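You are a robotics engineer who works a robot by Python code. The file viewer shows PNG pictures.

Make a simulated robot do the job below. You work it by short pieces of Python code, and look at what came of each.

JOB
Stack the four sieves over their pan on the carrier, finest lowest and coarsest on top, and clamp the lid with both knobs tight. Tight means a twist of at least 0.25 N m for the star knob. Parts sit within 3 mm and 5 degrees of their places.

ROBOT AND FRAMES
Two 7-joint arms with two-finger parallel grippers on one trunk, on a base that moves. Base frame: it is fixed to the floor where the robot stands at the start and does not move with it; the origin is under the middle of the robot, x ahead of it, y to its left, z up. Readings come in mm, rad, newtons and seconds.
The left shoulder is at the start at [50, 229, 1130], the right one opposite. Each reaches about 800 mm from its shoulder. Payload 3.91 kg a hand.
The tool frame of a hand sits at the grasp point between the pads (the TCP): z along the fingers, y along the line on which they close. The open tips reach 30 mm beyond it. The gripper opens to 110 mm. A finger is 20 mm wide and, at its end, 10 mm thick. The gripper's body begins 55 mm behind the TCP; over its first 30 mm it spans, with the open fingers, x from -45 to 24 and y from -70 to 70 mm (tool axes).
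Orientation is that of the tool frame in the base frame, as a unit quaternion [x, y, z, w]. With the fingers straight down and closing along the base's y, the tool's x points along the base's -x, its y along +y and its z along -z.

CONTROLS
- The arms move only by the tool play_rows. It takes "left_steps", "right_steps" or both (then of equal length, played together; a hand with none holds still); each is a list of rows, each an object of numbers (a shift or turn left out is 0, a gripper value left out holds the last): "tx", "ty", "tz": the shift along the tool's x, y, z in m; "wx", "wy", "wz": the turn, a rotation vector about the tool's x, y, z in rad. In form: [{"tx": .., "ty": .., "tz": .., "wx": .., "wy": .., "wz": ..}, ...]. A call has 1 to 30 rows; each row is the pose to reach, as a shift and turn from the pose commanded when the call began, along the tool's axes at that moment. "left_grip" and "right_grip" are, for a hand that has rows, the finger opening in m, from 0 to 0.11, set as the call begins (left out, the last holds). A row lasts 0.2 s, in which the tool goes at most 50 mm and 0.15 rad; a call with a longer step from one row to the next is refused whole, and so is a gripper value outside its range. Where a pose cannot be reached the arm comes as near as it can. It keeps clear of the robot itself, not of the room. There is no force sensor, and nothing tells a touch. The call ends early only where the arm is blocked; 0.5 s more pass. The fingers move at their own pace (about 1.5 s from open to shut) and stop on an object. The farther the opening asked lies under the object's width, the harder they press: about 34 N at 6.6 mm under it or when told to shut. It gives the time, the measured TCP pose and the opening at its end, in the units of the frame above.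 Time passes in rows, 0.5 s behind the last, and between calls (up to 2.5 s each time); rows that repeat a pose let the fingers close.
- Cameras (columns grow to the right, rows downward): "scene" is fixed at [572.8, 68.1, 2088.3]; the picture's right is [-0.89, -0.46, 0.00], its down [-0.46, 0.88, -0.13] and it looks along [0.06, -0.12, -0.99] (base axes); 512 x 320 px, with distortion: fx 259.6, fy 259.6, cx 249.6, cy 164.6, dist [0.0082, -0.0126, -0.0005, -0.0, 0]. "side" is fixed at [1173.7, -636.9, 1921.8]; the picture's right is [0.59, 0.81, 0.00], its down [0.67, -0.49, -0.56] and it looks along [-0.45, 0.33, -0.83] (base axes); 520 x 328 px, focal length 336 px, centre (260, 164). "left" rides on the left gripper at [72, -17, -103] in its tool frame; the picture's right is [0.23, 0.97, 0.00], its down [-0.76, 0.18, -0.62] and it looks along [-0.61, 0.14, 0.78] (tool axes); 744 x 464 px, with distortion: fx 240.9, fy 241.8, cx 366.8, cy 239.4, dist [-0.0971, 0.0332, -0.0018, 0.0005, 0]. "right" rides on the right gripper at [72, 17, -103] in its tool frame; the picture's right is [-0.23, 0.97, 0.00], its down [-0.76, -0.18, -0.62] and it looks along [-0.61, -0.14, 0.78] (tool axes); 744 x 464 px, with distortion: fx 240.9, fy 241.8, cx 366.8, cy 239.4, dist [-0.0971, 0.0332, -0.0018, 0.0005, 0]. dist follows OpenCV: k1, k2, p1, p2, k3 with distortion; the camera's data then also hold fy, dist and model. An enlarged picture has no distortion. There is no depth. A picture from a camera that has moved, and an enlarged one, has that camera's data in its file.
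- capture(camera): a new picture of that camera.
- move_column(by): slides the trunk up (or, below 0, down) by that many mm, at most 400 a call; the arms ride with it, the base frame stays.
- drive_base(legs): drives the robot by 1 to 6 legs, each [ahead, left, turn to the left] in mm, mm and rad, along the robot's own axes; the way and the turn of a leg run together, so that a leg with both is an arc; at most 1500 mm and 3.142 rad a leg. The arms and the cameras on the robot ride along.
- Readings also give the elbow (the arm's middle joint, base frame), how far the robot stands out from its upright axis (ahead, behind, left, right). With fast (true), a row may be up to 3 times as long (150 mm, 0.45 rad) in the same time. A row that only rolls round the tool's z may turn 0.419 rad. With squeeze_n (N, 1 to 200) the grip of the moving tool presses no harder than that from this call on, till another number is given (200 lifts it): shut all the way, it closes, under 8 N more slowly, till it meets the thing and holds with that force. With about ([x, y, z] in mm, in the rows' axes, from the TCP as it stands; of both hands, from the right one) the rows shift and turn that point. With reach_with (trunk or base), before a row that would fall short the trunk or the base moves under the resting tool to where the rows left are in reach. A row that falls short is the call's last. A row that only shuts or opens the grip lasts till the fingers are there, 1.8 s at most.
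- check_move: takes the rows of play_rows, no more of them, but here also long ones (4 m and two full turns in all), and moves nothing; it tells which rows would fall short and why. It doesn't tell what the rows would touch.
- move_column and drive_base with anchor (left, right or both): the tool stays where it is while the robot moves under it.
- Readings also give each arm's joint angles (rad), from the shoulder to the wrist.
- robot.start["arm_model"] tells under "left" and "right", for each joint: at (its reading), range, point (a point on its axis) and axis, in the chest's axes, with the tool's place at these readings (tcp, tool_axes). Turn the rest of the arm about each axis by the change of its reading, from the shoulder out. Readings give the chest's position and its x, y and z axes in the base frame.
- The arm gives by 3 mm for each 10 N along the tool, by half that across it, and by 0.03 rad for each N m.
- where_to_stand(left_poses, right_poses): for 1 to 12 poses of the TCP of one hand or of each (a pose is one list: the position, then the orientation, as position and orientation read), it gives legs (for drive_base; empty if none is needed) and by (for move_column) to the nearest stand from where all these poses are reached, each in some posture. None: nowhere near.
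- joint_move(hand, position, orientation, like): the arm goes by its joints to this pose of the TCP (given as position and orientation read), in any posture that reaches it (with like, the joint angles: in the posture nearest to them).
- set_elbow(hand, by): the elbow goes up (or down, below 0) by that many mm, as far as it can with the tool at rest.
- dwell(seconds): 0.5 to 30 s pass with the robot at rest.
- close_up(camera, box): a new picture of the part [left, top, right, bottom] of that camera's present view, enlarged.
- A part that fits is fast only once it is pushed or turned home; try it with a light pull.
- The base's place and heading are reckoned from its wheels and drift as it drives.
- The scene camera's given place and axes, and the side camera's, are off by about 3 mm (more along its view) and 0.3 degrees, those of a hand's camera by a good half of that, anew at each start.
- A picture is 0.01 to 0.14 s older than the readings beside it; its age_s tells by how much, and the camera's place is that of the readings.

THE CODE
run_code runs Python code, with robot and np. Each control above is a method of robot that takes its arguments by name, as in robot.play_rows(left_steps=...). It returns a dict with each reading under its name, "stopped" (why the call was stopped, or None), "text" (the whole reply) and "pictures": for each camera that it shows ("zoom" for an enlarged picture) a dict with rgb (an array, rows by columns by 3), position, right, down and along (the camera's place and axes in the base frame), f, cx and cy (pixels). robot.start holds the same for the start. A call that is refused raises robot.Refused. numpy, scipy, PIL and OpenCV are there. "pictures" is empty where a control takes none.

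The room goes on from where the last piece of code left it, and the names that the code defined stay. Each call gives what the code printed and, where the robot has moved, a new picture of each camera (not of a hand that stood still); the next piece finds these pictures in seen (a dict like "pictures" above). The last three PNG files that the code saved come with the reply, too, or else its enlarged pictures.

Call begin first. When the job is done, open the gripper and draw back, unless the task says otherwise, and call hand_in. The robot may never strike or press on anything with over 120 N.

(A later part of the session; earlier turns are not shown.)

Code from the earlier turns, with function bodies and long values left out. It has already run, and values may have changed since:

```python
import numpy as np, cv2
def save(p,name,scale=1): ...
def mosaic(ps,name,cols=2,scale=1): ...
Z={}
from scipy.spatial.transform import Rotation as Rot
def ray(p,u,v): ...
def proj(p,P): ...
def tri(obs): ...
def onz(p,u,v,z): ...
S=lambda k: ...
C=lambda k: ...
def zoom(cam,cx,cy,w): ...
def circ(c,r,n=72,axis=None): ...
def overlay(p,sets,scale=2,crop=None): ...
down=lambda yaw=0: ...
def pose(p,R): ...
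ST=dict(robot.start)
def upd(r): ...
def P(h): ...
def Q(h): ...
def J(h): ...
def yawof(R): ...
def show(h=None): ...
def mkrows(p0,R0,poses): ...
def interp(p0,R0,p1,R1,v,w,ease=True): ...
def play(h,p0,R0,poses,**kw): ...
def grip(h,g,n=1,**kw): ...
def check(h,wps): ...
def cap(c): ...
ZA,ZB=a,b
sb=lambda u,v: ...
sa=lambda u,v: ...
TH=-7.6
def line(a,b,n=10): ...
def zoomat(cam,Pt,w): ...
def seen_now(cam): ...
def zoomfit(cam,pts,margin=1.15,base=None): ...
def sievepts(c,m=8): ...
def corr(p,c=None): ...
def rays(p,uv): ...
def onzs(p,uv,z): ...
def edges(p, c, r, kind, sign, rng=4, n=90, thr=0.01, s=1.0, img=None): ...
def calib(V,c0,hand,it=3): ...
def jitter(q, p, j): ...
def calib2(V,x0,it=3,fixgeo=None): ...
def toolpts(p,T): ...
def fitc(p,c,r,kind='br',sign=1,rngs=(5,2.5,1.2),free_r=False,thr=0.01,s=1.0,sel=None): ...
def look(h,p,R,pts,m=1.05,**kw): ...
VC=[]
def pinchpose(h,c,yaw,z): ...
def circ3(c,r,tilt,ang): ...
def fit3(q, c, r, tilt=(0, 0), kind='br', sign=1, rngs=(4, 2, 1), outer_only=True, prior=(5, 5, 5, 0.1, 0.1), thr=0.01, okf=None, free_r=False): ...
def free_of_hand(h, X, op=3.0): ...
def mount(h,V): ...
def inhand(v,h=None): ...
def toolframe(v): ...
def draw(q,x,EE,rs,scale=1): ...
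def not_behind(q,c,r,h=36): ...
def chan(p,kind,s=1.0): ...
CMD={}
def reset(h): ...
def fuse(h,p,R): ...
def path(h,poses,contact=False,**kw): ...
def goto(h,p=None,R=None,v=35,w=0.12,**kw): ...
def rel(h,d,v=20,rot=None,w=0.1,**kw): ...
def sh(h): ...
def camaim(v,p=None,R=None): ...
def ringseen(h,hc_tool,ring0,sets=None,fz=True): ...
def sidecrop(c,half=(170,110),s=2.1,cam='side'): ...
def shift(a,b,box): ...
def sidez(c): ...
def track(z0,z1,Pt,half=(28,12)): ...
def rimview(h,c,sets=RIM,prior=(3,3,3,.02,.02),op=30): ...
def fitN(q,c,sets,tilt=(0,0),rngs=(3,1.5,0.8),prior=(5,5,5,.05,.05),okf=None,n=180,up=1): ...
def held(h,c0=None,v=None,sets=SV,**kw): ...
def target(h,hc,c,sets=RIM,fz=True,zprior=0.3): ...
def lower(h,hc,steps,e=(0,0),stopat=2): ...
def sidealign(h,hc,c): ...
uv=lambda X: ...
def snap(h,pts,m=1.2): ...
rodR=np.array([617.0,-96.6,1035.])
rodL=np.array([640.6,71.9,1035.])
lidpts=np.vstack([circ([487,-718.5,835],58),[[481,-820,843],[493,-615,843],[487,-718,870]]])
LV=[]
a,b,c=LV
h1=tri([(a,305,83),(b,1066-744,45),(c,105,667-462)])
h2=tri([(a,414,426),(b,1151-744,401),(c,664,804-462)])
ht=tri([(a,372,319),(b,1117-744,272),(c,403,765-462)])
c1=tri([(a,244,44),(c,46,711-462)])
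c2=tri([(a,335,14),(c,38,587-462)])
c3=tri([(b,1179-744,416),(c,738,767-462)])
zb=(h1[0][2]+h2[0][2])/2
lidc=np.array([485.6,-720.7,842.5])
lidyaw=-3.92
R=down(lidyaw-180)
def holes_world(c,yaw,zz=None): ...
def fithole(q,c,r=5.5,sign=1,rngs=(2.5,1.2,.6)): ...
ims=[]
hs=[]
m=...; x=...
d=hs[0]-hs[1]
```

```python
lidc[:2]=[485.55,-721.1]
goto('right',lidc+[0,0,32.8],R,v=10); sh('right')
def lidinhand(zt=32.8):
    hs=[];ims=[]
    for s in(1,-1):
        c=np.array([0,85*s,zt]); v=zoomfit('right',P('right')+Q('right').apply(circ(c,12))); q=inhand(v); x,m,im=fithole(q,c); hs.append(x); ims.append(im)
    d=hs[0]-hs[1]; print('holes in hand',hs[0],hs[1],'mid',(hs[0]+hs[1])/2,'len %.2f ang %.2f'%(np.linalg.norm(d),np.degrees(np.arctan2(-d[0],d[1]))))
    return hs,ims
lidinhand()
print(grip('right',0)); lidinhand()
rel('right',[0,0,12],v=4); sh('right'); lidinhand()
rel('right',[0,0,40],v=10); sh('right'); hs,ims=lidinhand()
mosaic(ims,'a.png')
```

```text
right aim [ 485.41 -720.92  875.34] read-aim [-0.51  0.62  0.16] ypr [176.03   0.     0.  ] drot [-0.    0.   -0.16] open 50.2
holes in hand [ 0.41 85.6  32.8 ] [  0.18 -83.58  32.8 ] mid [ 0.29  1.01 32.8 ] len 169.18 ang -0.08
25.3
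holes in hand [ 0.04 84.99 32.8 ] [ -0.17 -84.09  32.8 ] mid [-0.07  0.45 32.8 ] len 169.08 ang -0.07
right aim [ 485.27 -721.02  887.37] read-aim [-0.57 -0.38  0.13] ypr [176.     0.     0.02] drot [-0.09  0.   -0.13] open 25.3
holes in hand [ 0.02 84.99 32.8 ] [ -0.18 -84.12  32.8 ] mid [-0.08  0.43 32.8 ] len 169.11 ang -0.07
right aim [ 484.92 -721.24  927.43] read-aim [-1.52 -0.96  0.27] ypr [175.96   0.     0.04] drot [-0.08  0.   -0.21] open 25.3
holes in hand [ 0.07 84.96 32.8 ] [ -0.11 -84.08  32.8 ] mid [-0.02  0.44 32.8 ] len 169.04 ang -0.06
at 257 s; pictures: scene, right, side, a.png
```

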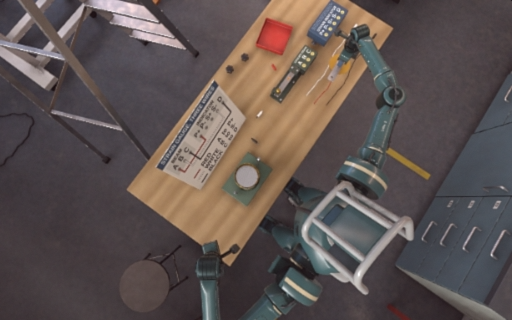

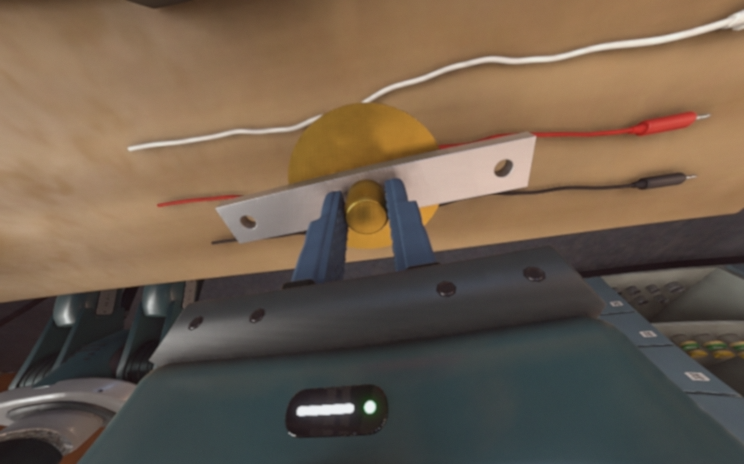

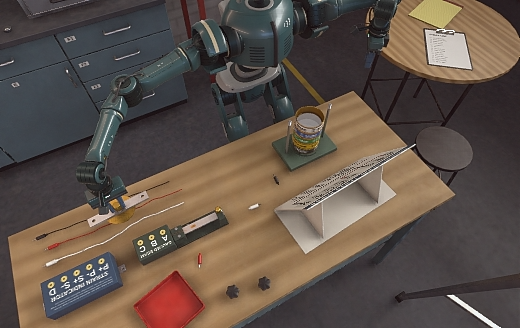

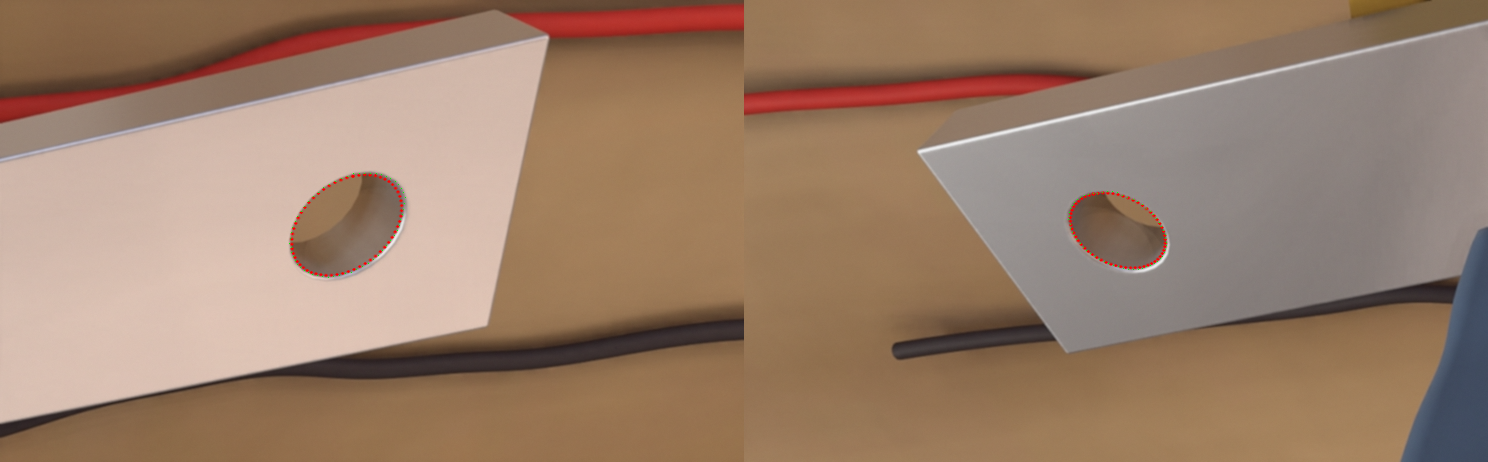

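```python
mid=(rodR+rodL)/2; Rl=down(-7.97-180)
print(check('right',[([500,-650,1050],Rl),([580,-350,1130],Rl),([mid[0],mid[1],1130],Rl),([mid[0],mid[1],1055],Rl)]))
goto('right',[500,-650,1050],Rl,v=25); goto('right',[580,-350,1130],Rl,v=30); goto('right',[mid[0],mid[1],1130],Rl,v=25); sh('right'); show('right')
hs,ims=lidinhand(33.5)
qs=[snap('right',circ(r_,12)) for r_ in(rodR,rodL)]
mosaic([overlay(q,[circ(r_,4,24)],1) for q,r_ in zip(qs,(rodR,rodL))],'a.png')
```

```text
every row is in reach
right aim [ 628.31  -12.11 1129.09] read-aim [-0.21  0.11 -0.39] ypr [172.14   0.04  -0.  ] drot [-0.   -0.07  0.18] open 25.3
right [ 628.1  -12.  1128.7] ypr [172.32   0.11  -0.01] open 25.3 J [ 1.94  0.24 -1.49  1.63 -1.2   1.71  1.43] elb [ 529.  -291.  1272.7]
holes in hand [-0.19 85.28 33.5 ] [ -0.49 -84.63  33.5 ] mid [-0.34  0.33 33.5 ] len 169.91 ang -0.10
at 266 s; pictures: scene, right, side, a.png
```

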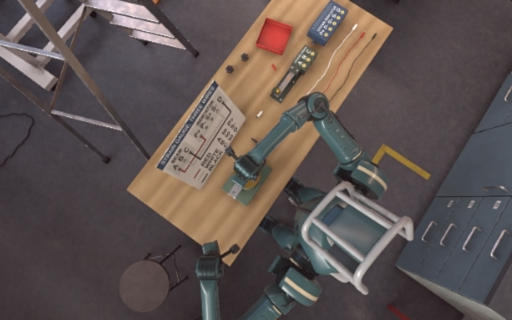

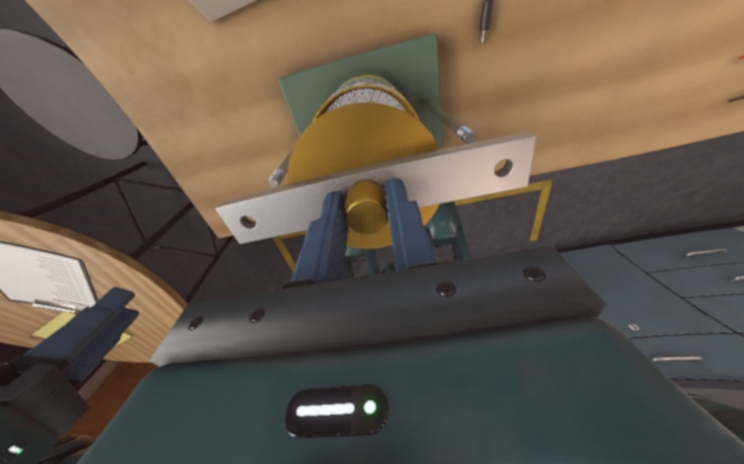

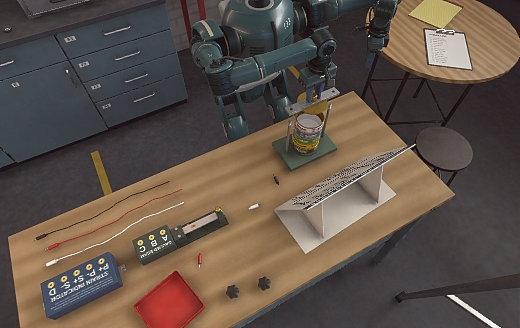

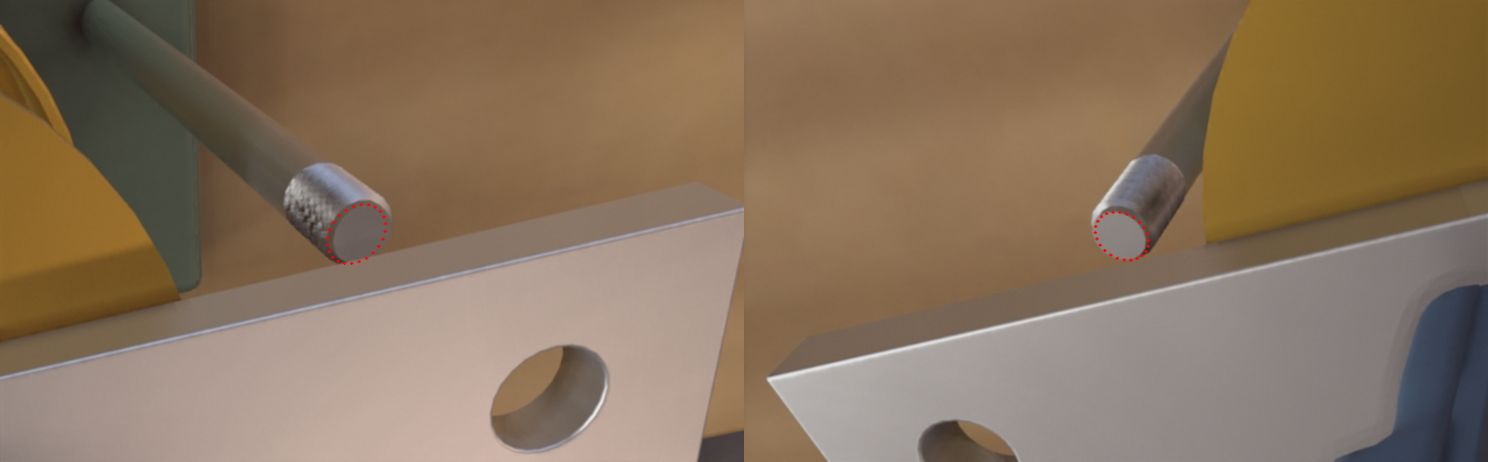

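```python
hmid=np.array([-0.3,0.33,33.5])
def lidpose(z):
    d=hs[0]-hs[1]; R=down(-7.97-180); dw=R.apply(d); want=rodR-rodL
    a=np.arctan2(want[1],want[0])-np.arctan2(dw[1],dw[0]); R=Rot.from_euler('z',a)*R
    p=mid-R.apply(hmid); p[2]=z; return p,R
p,R=lidpose(1100); goto('right',p,R,v=10); sh('right')
p,R=lidpose(1082); goto('right',p,R,v=6); sh('right')
def lidviews():
    tp,tR=CMD['right']['p'],CMD['right']['R']; ims=[]
    for r_,hh in zip((rodR,rodL),hs):
        hw=tp+tR.apply(hh); q=camaim(zoomfit('right',circ(hw,12)))
        ims.append(overlay(q,[circ(r_,3.8,24),circ(hw-[0,0,8],5.5,24)],2,[250,120,500,340]))
    for r_ in (rodR,rodL):
        z=zoomat('side',r_+[-5,1,5],86); u,v=proj(z,r_+[-5,1,8])[0].astype(int)
        ims.append(cv2.resize(z['rgb'][v-44:v+44,u-50:u+50],None,fx=5,fy=5,interpolation=cv2.INTER_CUBIC))
    return ims
mosaic(lidviews(),'a.png')
```

```text
right aim [ 629.08  -12.31 1100.19] read-aim [-0.18 -0.79  0.61] ypr [171.89   0.     0.02] drot [-0.09  0.01 -0.15] open 25.3
right aim [ 628.97  -12.05 1081.96] read-aim [-0.67  0.05 -0.16] ypr [171.9    0.     0.02] drot [-0.1   0.01 -0.16] open 25.3
at 268 s; pictures: scene, right, side, a.png
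```

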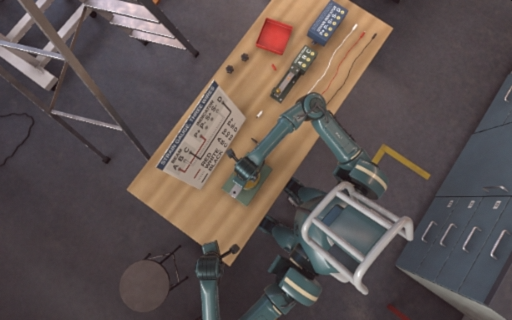

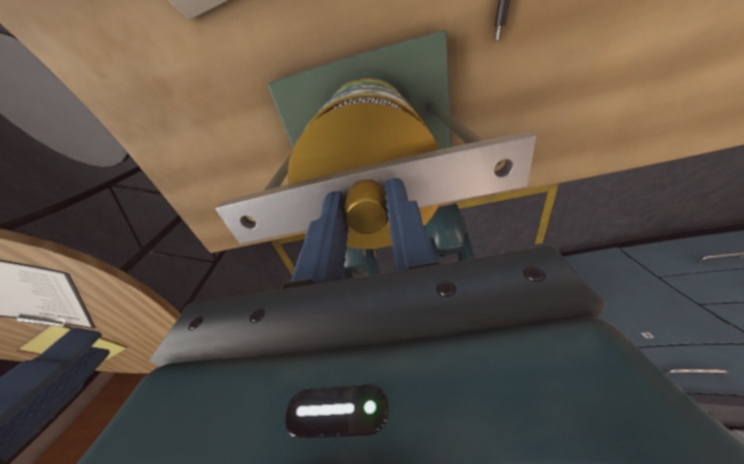

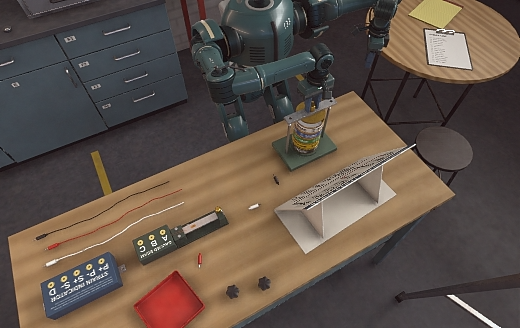

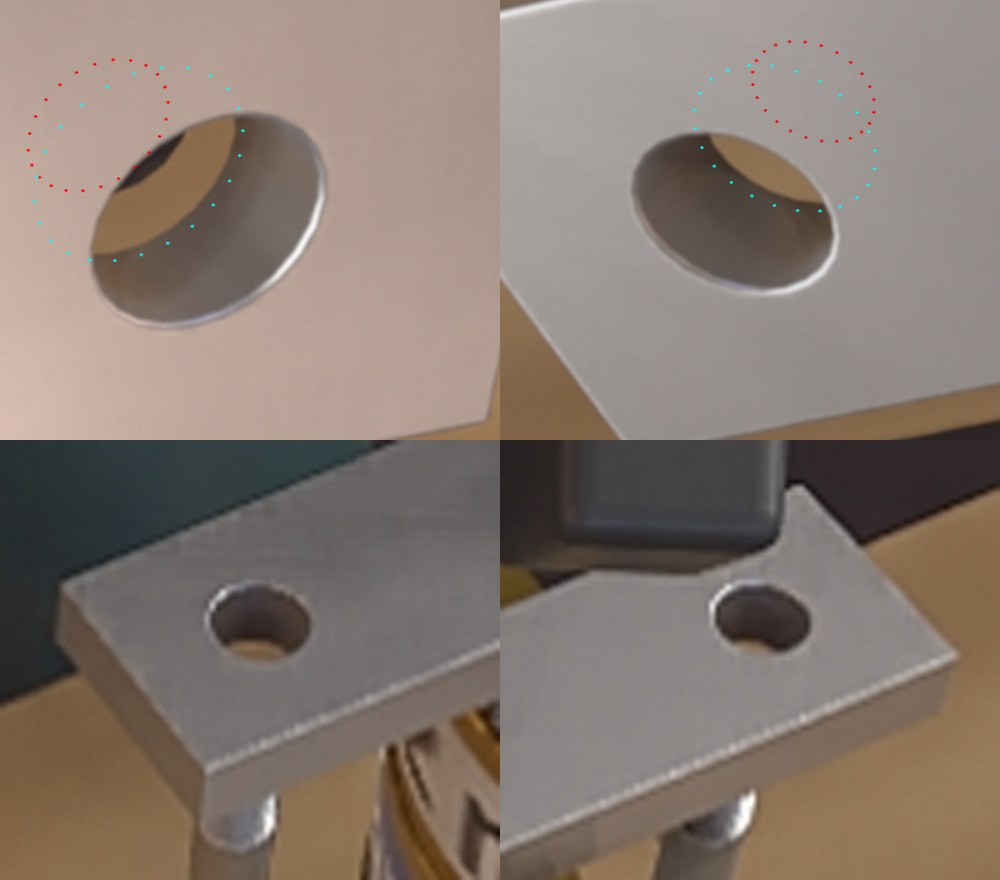

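```python
def lowerlid(steps):
    cz=np.array([624,-11,1030.]); z0=sidez(cz); n=0
    for dz in steps:
        tp,tR=CMD['right']['p'],CMD['right']['R']; ends=[tp+tR.apply([16,s*103,36])+[-5,1,0] for s in(1,-1)]
        rel('right',[0,0,-dz],v=2,contact=True); z1=sidez(cz)
        mv=[track(z0,z1,e_,(9,9)) for e_ in ends]; z0=z1
        print('aim z %.1f'%CMD['right']['p'][2],'read-aim',P('right')-CMD['right']['p'],'asked',-dz,'moved',mv)
        if max(m[0] for m in mv)>-0.35*dz:
            n+=1
            if n>=2: break
lowerlid([3,2,2,2,2])
mosaic(lidviews(),'a.png')
```

```text
aim z 1079.0 read-aim [-0.07  0.65 -0.26] asked -3 moved [(-1.78, 0.78), (-1.46, 1.17)]
aim z 1077.0 read-aim [ 0.13 -1.35 -0.76] asked -2 moved [(-3.28, -0.48), (-3.56, -0.27)]
aim z 1075.0 read-aim [-0.57  0.25  0.04] asked -2 moved [(-0.75, -0.39), (-1.09, -1.2)]
aim z 1073.0 read-aim [-0.07 -0.25 -0.06] asked -2 moved [(-2.66, 0.14), (-2.44, 0.75)]
aim z 1071.0 read-aim [-0.97 -0.15  0.44] asked -2 moved [(-1.87, 0.28), (-1.61, 0.4)]
at 272 s; pictures: scene, right, side, a.png
```

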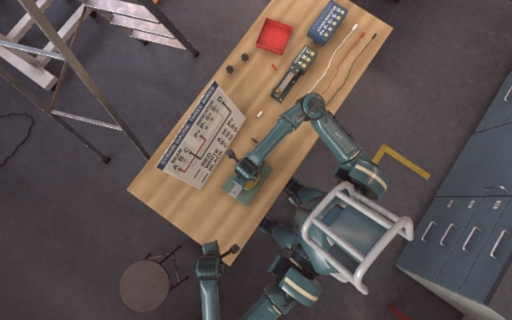

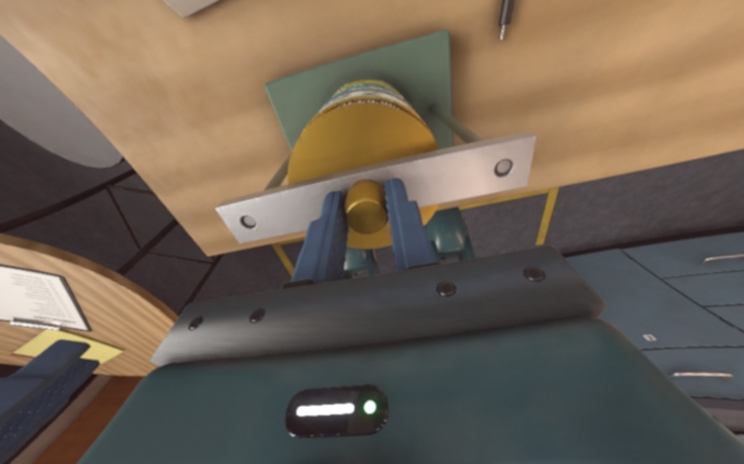

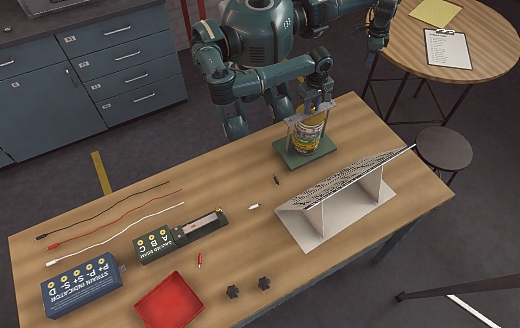

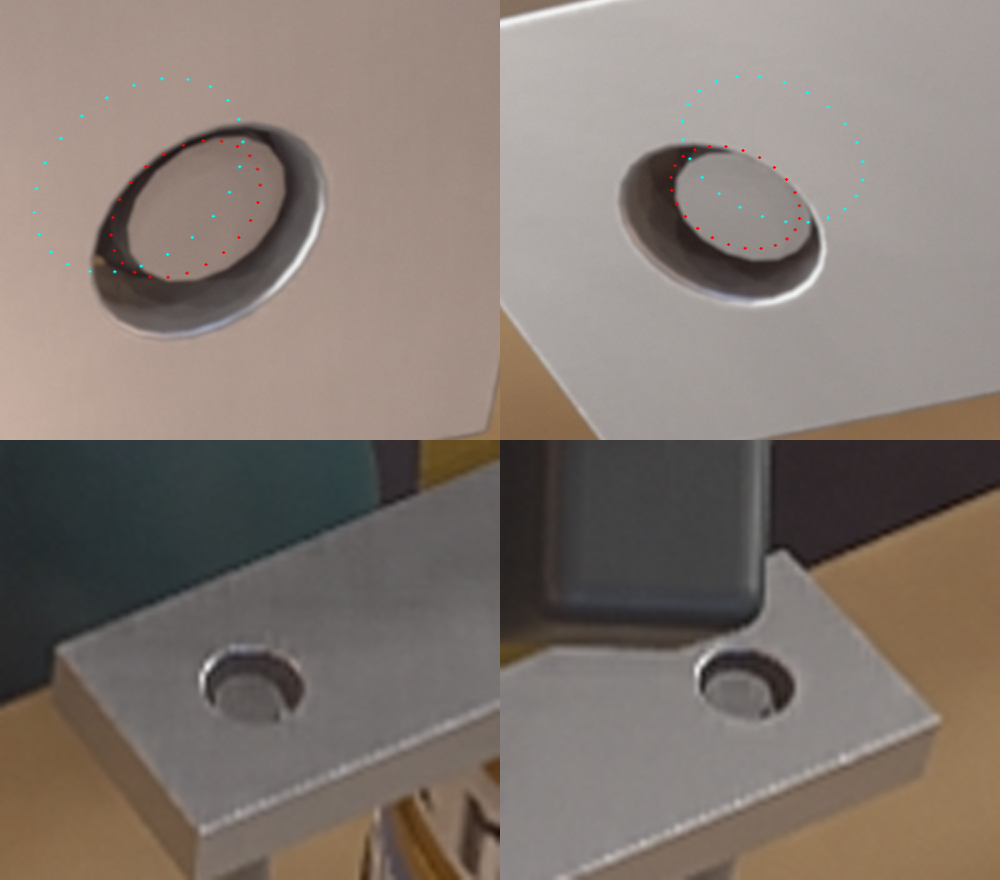

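```python
lowerlid([3,3,2,2,2,1.5,1.5,1.5,1.5,1.5])
ims=lidviews(); mosaic(ims[2:],'a.png'); save(sidecrop(np.array([624,-11,1010.])),'b.png',1.5)
```

```text
aim z 1068.0 read-aim [ 0.23 -0.15 -0.86] asked -3 moved [(-4.24, 0.28), (-4.15, 0.37)]
aim z 1065.0 read-aim [-0.37  0.05 -0.36] asked -3 moved [(-3.33, -0.43), (-3.53, -0.67)]
aim z 1063.0 read-aim [0.33 1.15 0.04] asked -2 moved [(-1.7, 0.12), (-1.61, 0.18)]
aim z 1061.0 read-aim [ 1.33 -0.05  0.04] asked -2 moved [(-2.5, 0.08), (-2.57, -0.09)]
aim z 1059.0 read-aim [ 0.93 -0.25  2.04] asked -2 moved [(0.02, -0.55), (-0.19, -0.58)]
aim z 1057.5 read-aim [ 0.93 -0.25  3.54] asked -1.5 moved [(0.01, 0.01), (0.0, -0.09)]
at 275 s; pictures: scene, right, side, a.png, b.png
```

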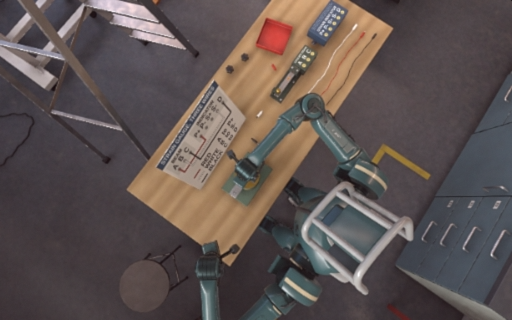

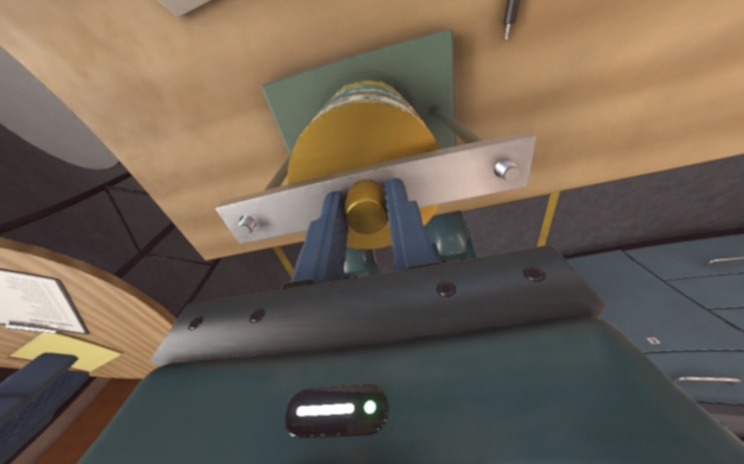

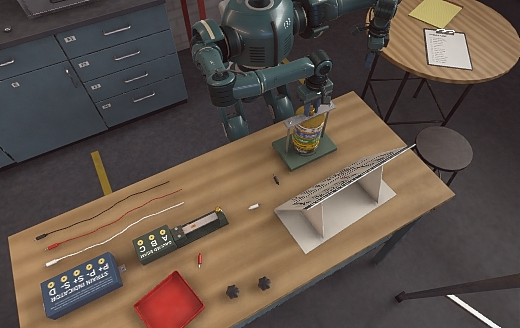

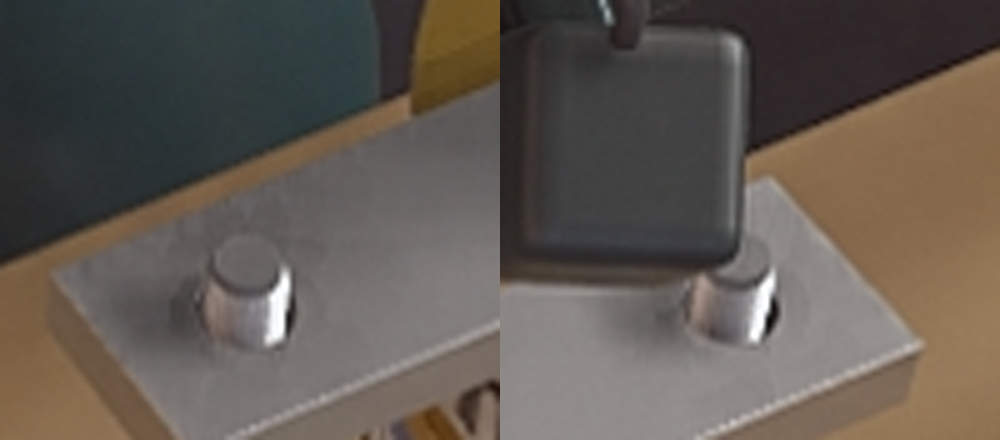

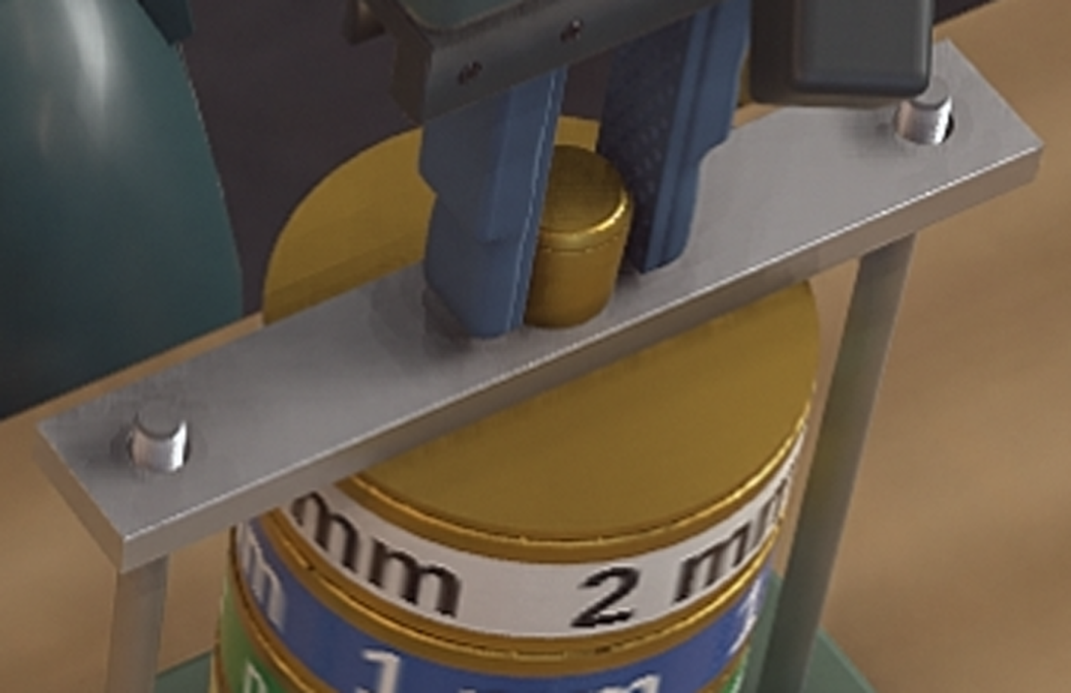

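```python
rel('right',[0,0,2.8],v=2,contact=True); print(grip('right',50))
rel('right',[0,0,65],v=12); sh('right')
goto('right',[600,-250,1130],down(TH-120)); goto('right',[590,-330,1100],down(TH-60))
save(sidecrop(np.array([624,-11,990.]),half=(200,150),s=2.5),'a.png')
k1=np.array([925.5,-557,850.]); k2=np.array([962.5,-464,850.])
print(uv(k1),uv(k2))
r=robot.where_to_stand(right_poses=[pose(k+[0,0,z],down(TH)) for k in(k1,k2) for z in(12,80)]+[pose(rr+[0,0,40],down(TH-60)) for rr in(rodR,rodL)]); print(r['text'])
show()
```

```text
50.2
right aim [ 628.4   -11.88 1126.14] read-aim [-1.2   0.38  1.86] ypr [171.89   0.     0.02] drot [ 0.02 -0.   -0.04] open 50.2
[ 991.04 -429.7   850.  ] [1015.41 -332.63  850.  ]
legs: [[0.0, -225.0, 0.0], [0.0, 0.0, 1.047]]
by: -100.0
left [ 590.5  302.5 1099.1] ypr [42.45  0.11  0.04] open 29.9 J [ 1.93  1.35 -1.47  2.22 -1.22  1.88 -1.34] elb [ 432.8  539.6 1192.3]
right [ 589.9 -329.9 1099.6] ypr [-67.73   0.     0.  ] open 50.2 J [ 1.81  1.16 -1.43  1.92 -1.35  1.88 -1.3 ] elb [ 352.5 -489.9 1197.8]
t 283.6 base [237.7, 34.1, -0.134] out [460.0, 295.0, 590.0, 570.0] chest [234.8, 35.5, 1160.0] [-377.0, 126.0]
at 284 s; pictures: scene, right, side, a.png
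```

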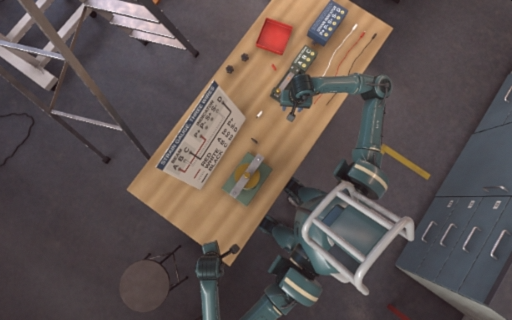

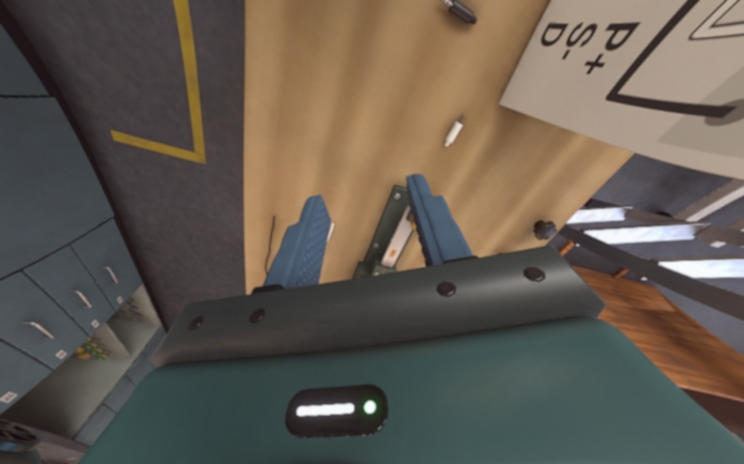

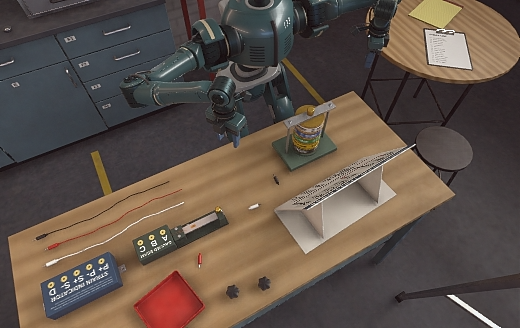

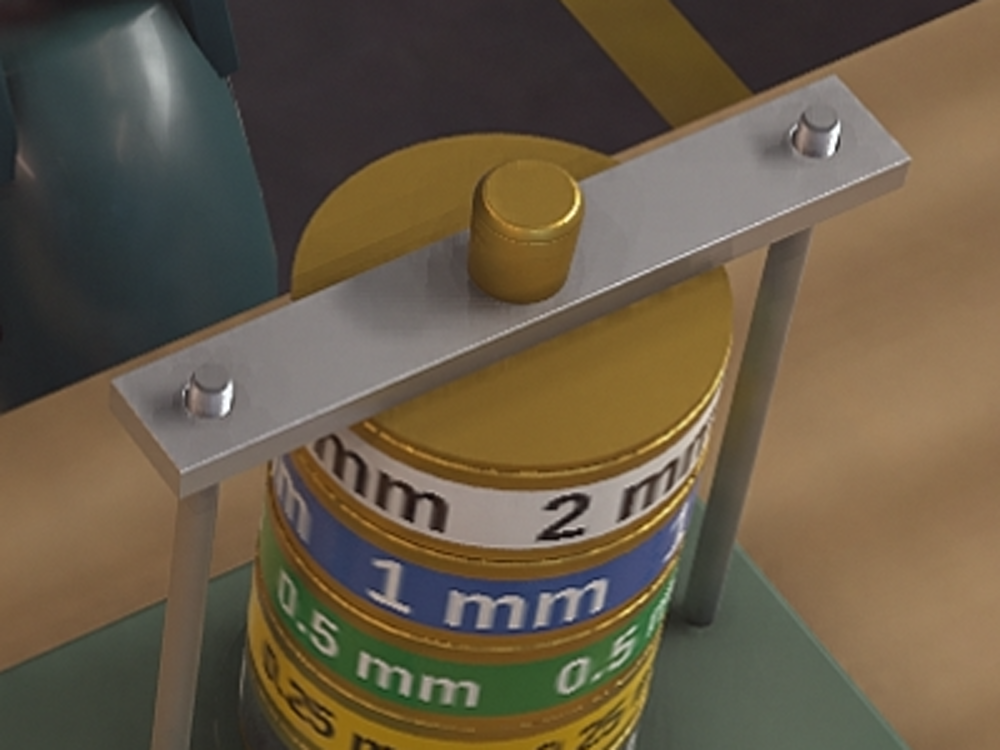

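```python
BV=[]
for p,yaw in(([560,-330,1000],-200),([600,-200,1000],-180)):
    R=down(TH+yaw); t=check('right',[(p,R)])
    if 'would' in t: print(t); continue
    goto('right',p,R); q=cap('right'); q.update(hand='right'); BV.append(camaim(q))
save(BV[0]['rgb'],'a.png',1.6); save(BV[1]['rgb'],'b.png',1.6)
```

```text
at 290 s; pictures: scene, right, side, a.png, b.png
```

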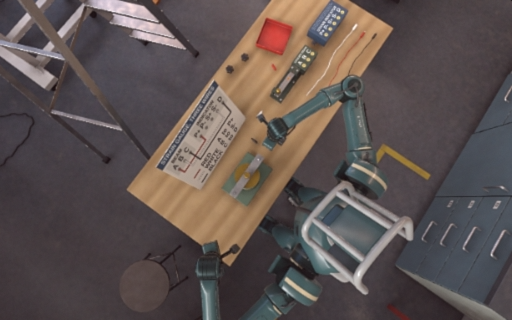

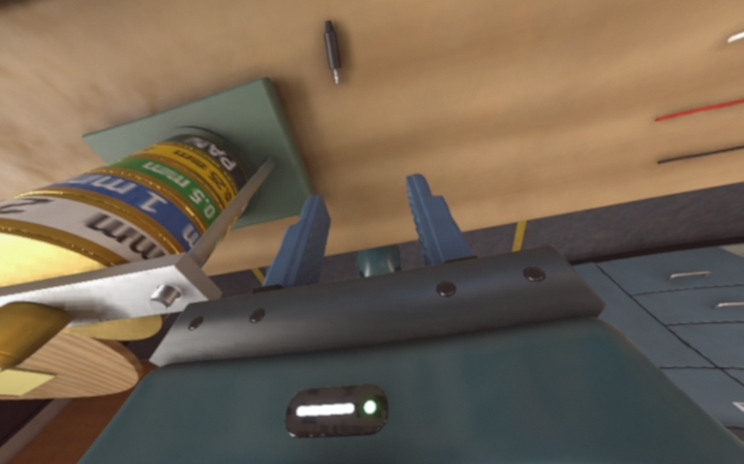

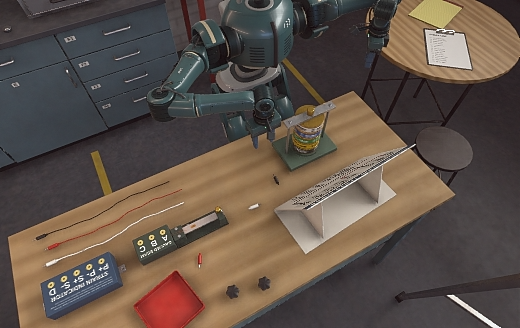

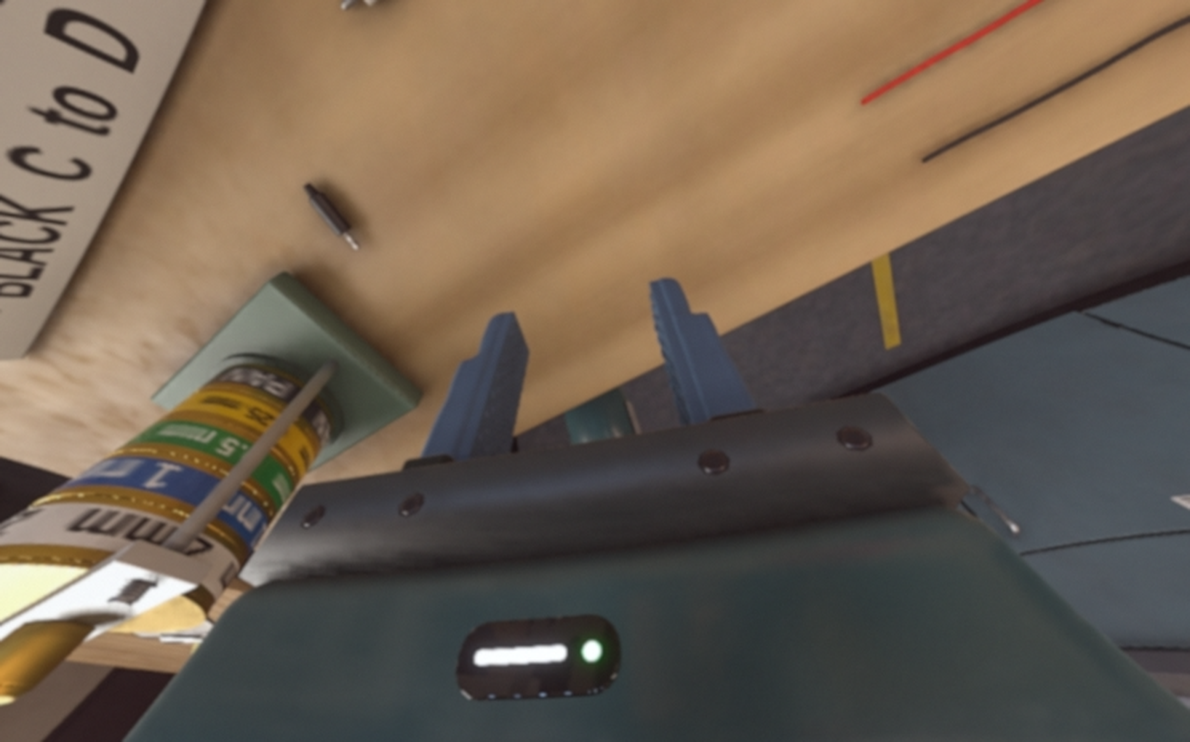

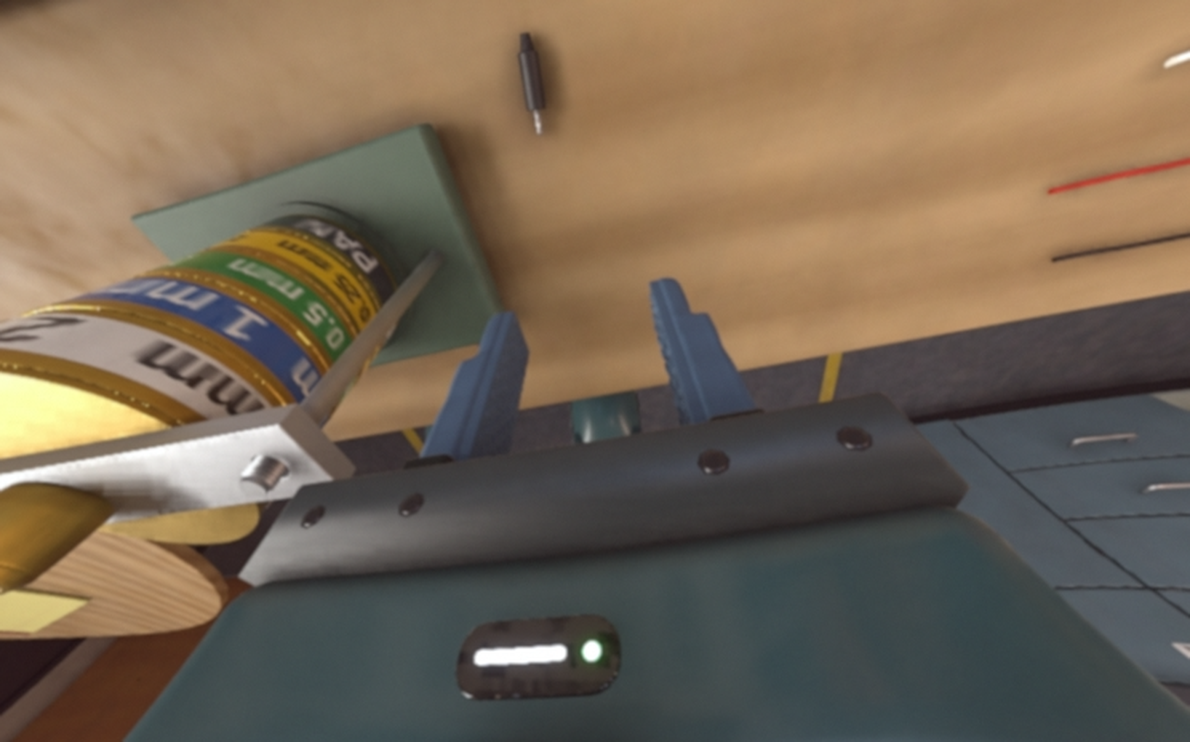

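```python
goto('right',[560,-340,1020],down(TH-180)); goto('right',[560,-380,1100],down(TH-70))
def mirror(p):
    q=dict(p); m=np.array([1,-1,1.])
    for k in('position','right','down','along'): q[k]=p[k]*m
    return q
ZM=mirror(ZA)
for nm,r_,l_ in(('shell outer',(388,520),(810,315)),('shell inner',(470,475),(735,345)),('hip plate top',(245,255),(735,68)),('plate low',(392,565),(850,350)),('inner plate low',(522,520),(742,395))):
    print(nm,tri([(ZA,r_[0]/2,r_[1]/2),(ZM,l_[0]/2,l_[1]/2)]))
a=camaim(dict(VC[0]['full']),VC[0]['tcp'],VC[0]['R']); b=camaim(dict(VC[3]['full']),VC[3]['tcp'],VC[3]['R'])
mosaic([cv2.resize(a['rgb'][:260,:300],None,fx=2.5,fy=2.5),cv2.resize(b['rgb'][80:340,80:380],None,fx=2.5,fy=2.5)],'a.png')
```

```text
shell outer (array([   2.47, -163.87,  687.33]), [1.0, 1.0])
shell inner (array([   2.73, -102.94,  692.4 ]), [0.2, 0.2])
hip plate top (array([ -98.69, -175.89,  826.02]), [9.0, 9.0])
plate low (array([  27.98, -176.85,  672.01]), [4.2, 4.2])
inner plate low (array([ 34.36, -88.2 , 674.64]), [4.1, 4.1])
at 296 s; pictures: scene, right, side, a.png
```

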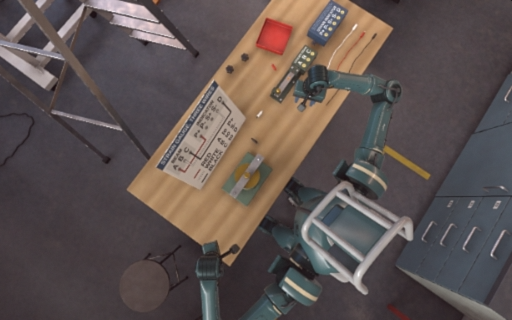

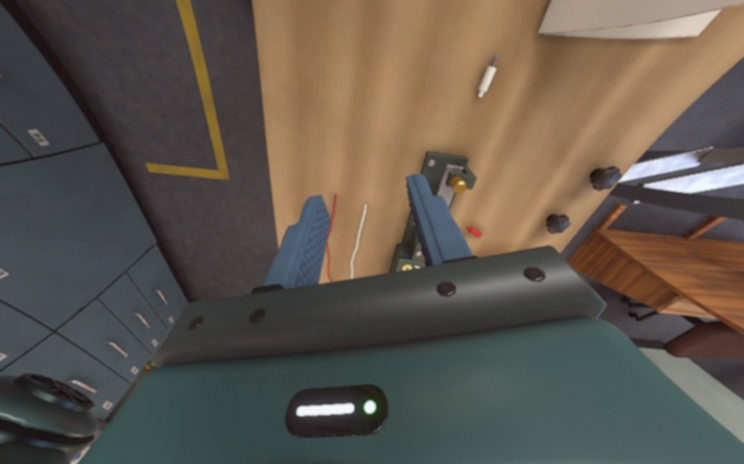

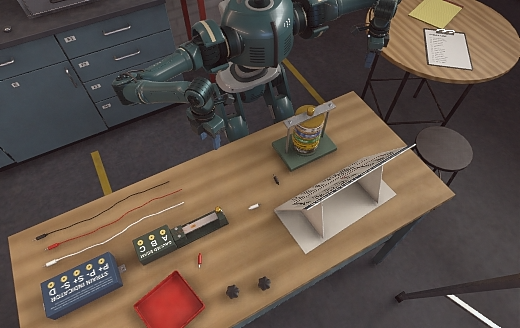

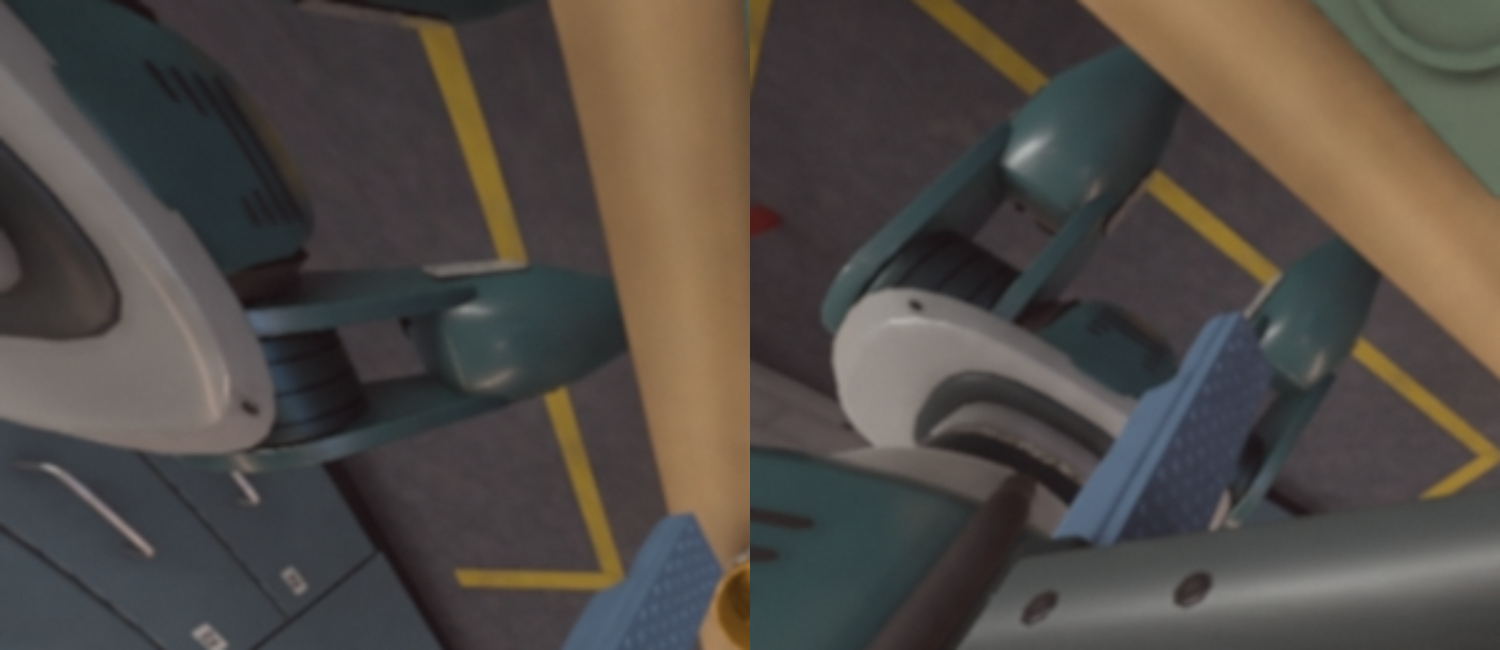

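```python
goto('right',[520,-400,1130],down(TH-70))
r=upd(robot.drive_base(legs=[[0,-100,0],[0,0,0.524],[10,-100,0]])); show()
reset('left'); reset('right')
b=ST['robot x, y, heading']; print(uv(np.array([b[0],b[1],0])))
for k in(k1,k2):
    for yaw in(0,-30,-60):
        print(yaw,check('right',[(k+[0,0,120],down(TH+yaw)),(k+[0,0,12],down(TH+yaw))]))
```

```text
STOPPED: stopped in leg 3: the robot was blocked (the scanner: something stands in the base's way); the commanded pose is now the measured one
left [ 444.2  258.8 1099.6] ypr [71.86  0.09  0.07] open 29.9 J [ 1.94  1.34 -1.46  2.21 -1.21  1.89 -1.33] elb [ 195.9  390.8 1191.2]
right [ 724.9 -386.6 1132.1] ypr [-48.52  -0.05  -0.1 ] open 50.2 J [ 2.    1.42 -1.46  1.97 -1.29  2.03 -1.3 ] elb [ 564.1 -599.8 1182.7]
t 304.3 base [264.6, -149.3, 0.382] out [400.0, 295.0, 590.0, 594.0] chest [265.6, -147.3, 1156.3] [-376.0, 127.0]
[ 282.02 -112.99    0.  ]
0 every row is in reach
-30 every row is in reach
-60 every row is in reach
0 every row is in reach
-30 every row is in reach
-60 every row is in reach
at 304 s; pictures: scene, right, left, side
```

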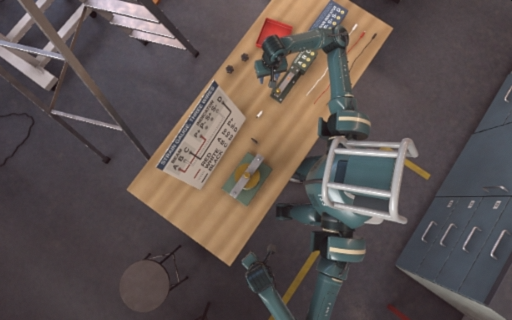

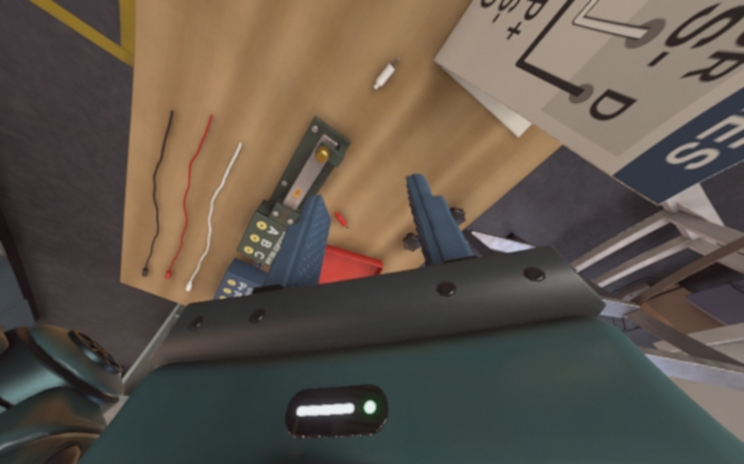

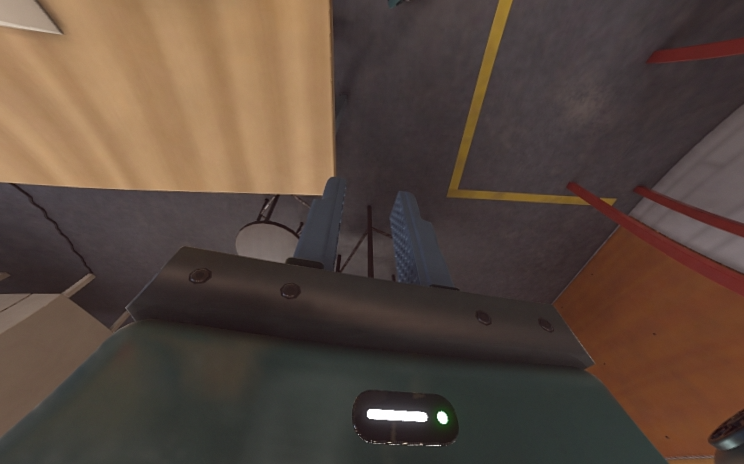

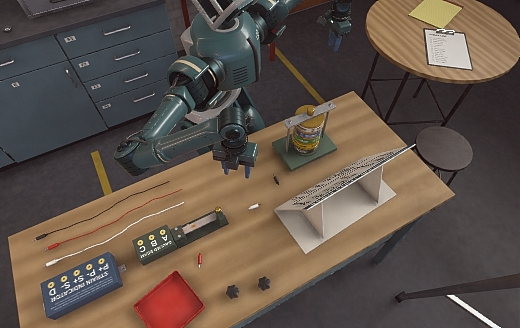

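```python
z1=zoom('side',305,140,120); 
print('carrier shift px',shift(Z['side','carrier']['rgb'],z1['rgb'],[170,260,240,315]),'table corner',shift(Z['side','green']['rgb'],zoom('side',351,112,86)['rgb'],[250,25,300,70]))
def kpts(k): return np.vstack([circ(k,27),circ(k-[0,0,28],20)])
KV={1:[],2:[]}
goto('right',[850,-480,1000],down(TH-20))
for n,k in((2,k2),(1,k1)):
    for yaw,off,z in((-20,5,935),(-60,-10,915),(20,-30,915)):
        R=down(TH+yaw); p=k-R.apply([off,0,0]); p[2]=z
        t=check('right',[(p,R)])
        if 'would' in t: print(t); continue
        goto('right',p,R,v=25,grip=70); KV[n].append(snap('right',kpts(k),1.2)); show('right')
mosaic(KV[2]+KV[1],'a.png',3,0.7)
```

```text
carrier shift px [ 0.09 -2.96] table corner [0.04 1.27]
right [ 966.3 -467.1  934.5] ypr [-27.66   0.11  -0.03] open 70.1 J [ 1.52  0.94 -1.61  0.71 -1.52  1.5  -2.51] elb [ 665.8 -491.4 1145.5]
right [ 957.5 -455.1  916.3] ypr [-67.57   0.     0.  ] open 70.1 J [ 1.49  0.97 -1.61  0.81 -1.53  1.46 -1.75] elb [ 662.8 -498.9 1140.5]
right hand would fall short: row 1 (row 1: joint 7 at its end (1 is at the shoulder); short by 2.0 mm and 0.07 rad; another posture of the arm reaches the last pose; with reach_with the robot looks for a place from which the rows are in reach)
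right [ 931.2 -557.2  935. ] ypr [-27.77  -0.19   0.17] open 70.1 J [ 1.5   1.16 -1.58  0.81 -1.54  1.5  -2.63] elb [ 632.9 -545.2 1144.3]
right [ 921.1 -546.7  915.1] ypr [-67.73  -0.25   0.03] open 70.1 J [ 1.45  1.19 -1.57  0.9  -1.54  1.45 -1.87] elb [ 621.8 -555.8 1138.3]
right hand would fall short: row 1 (row 1: joint 7 at its end (1 is at the shoulder); short by 5.0 mm and 0.244 rad; another posture of the arm reaches the last pose; with reach_with the robot looks for a place from which the rows are in reach)
at 314 s; pictures: scene, right, side, a.png
```

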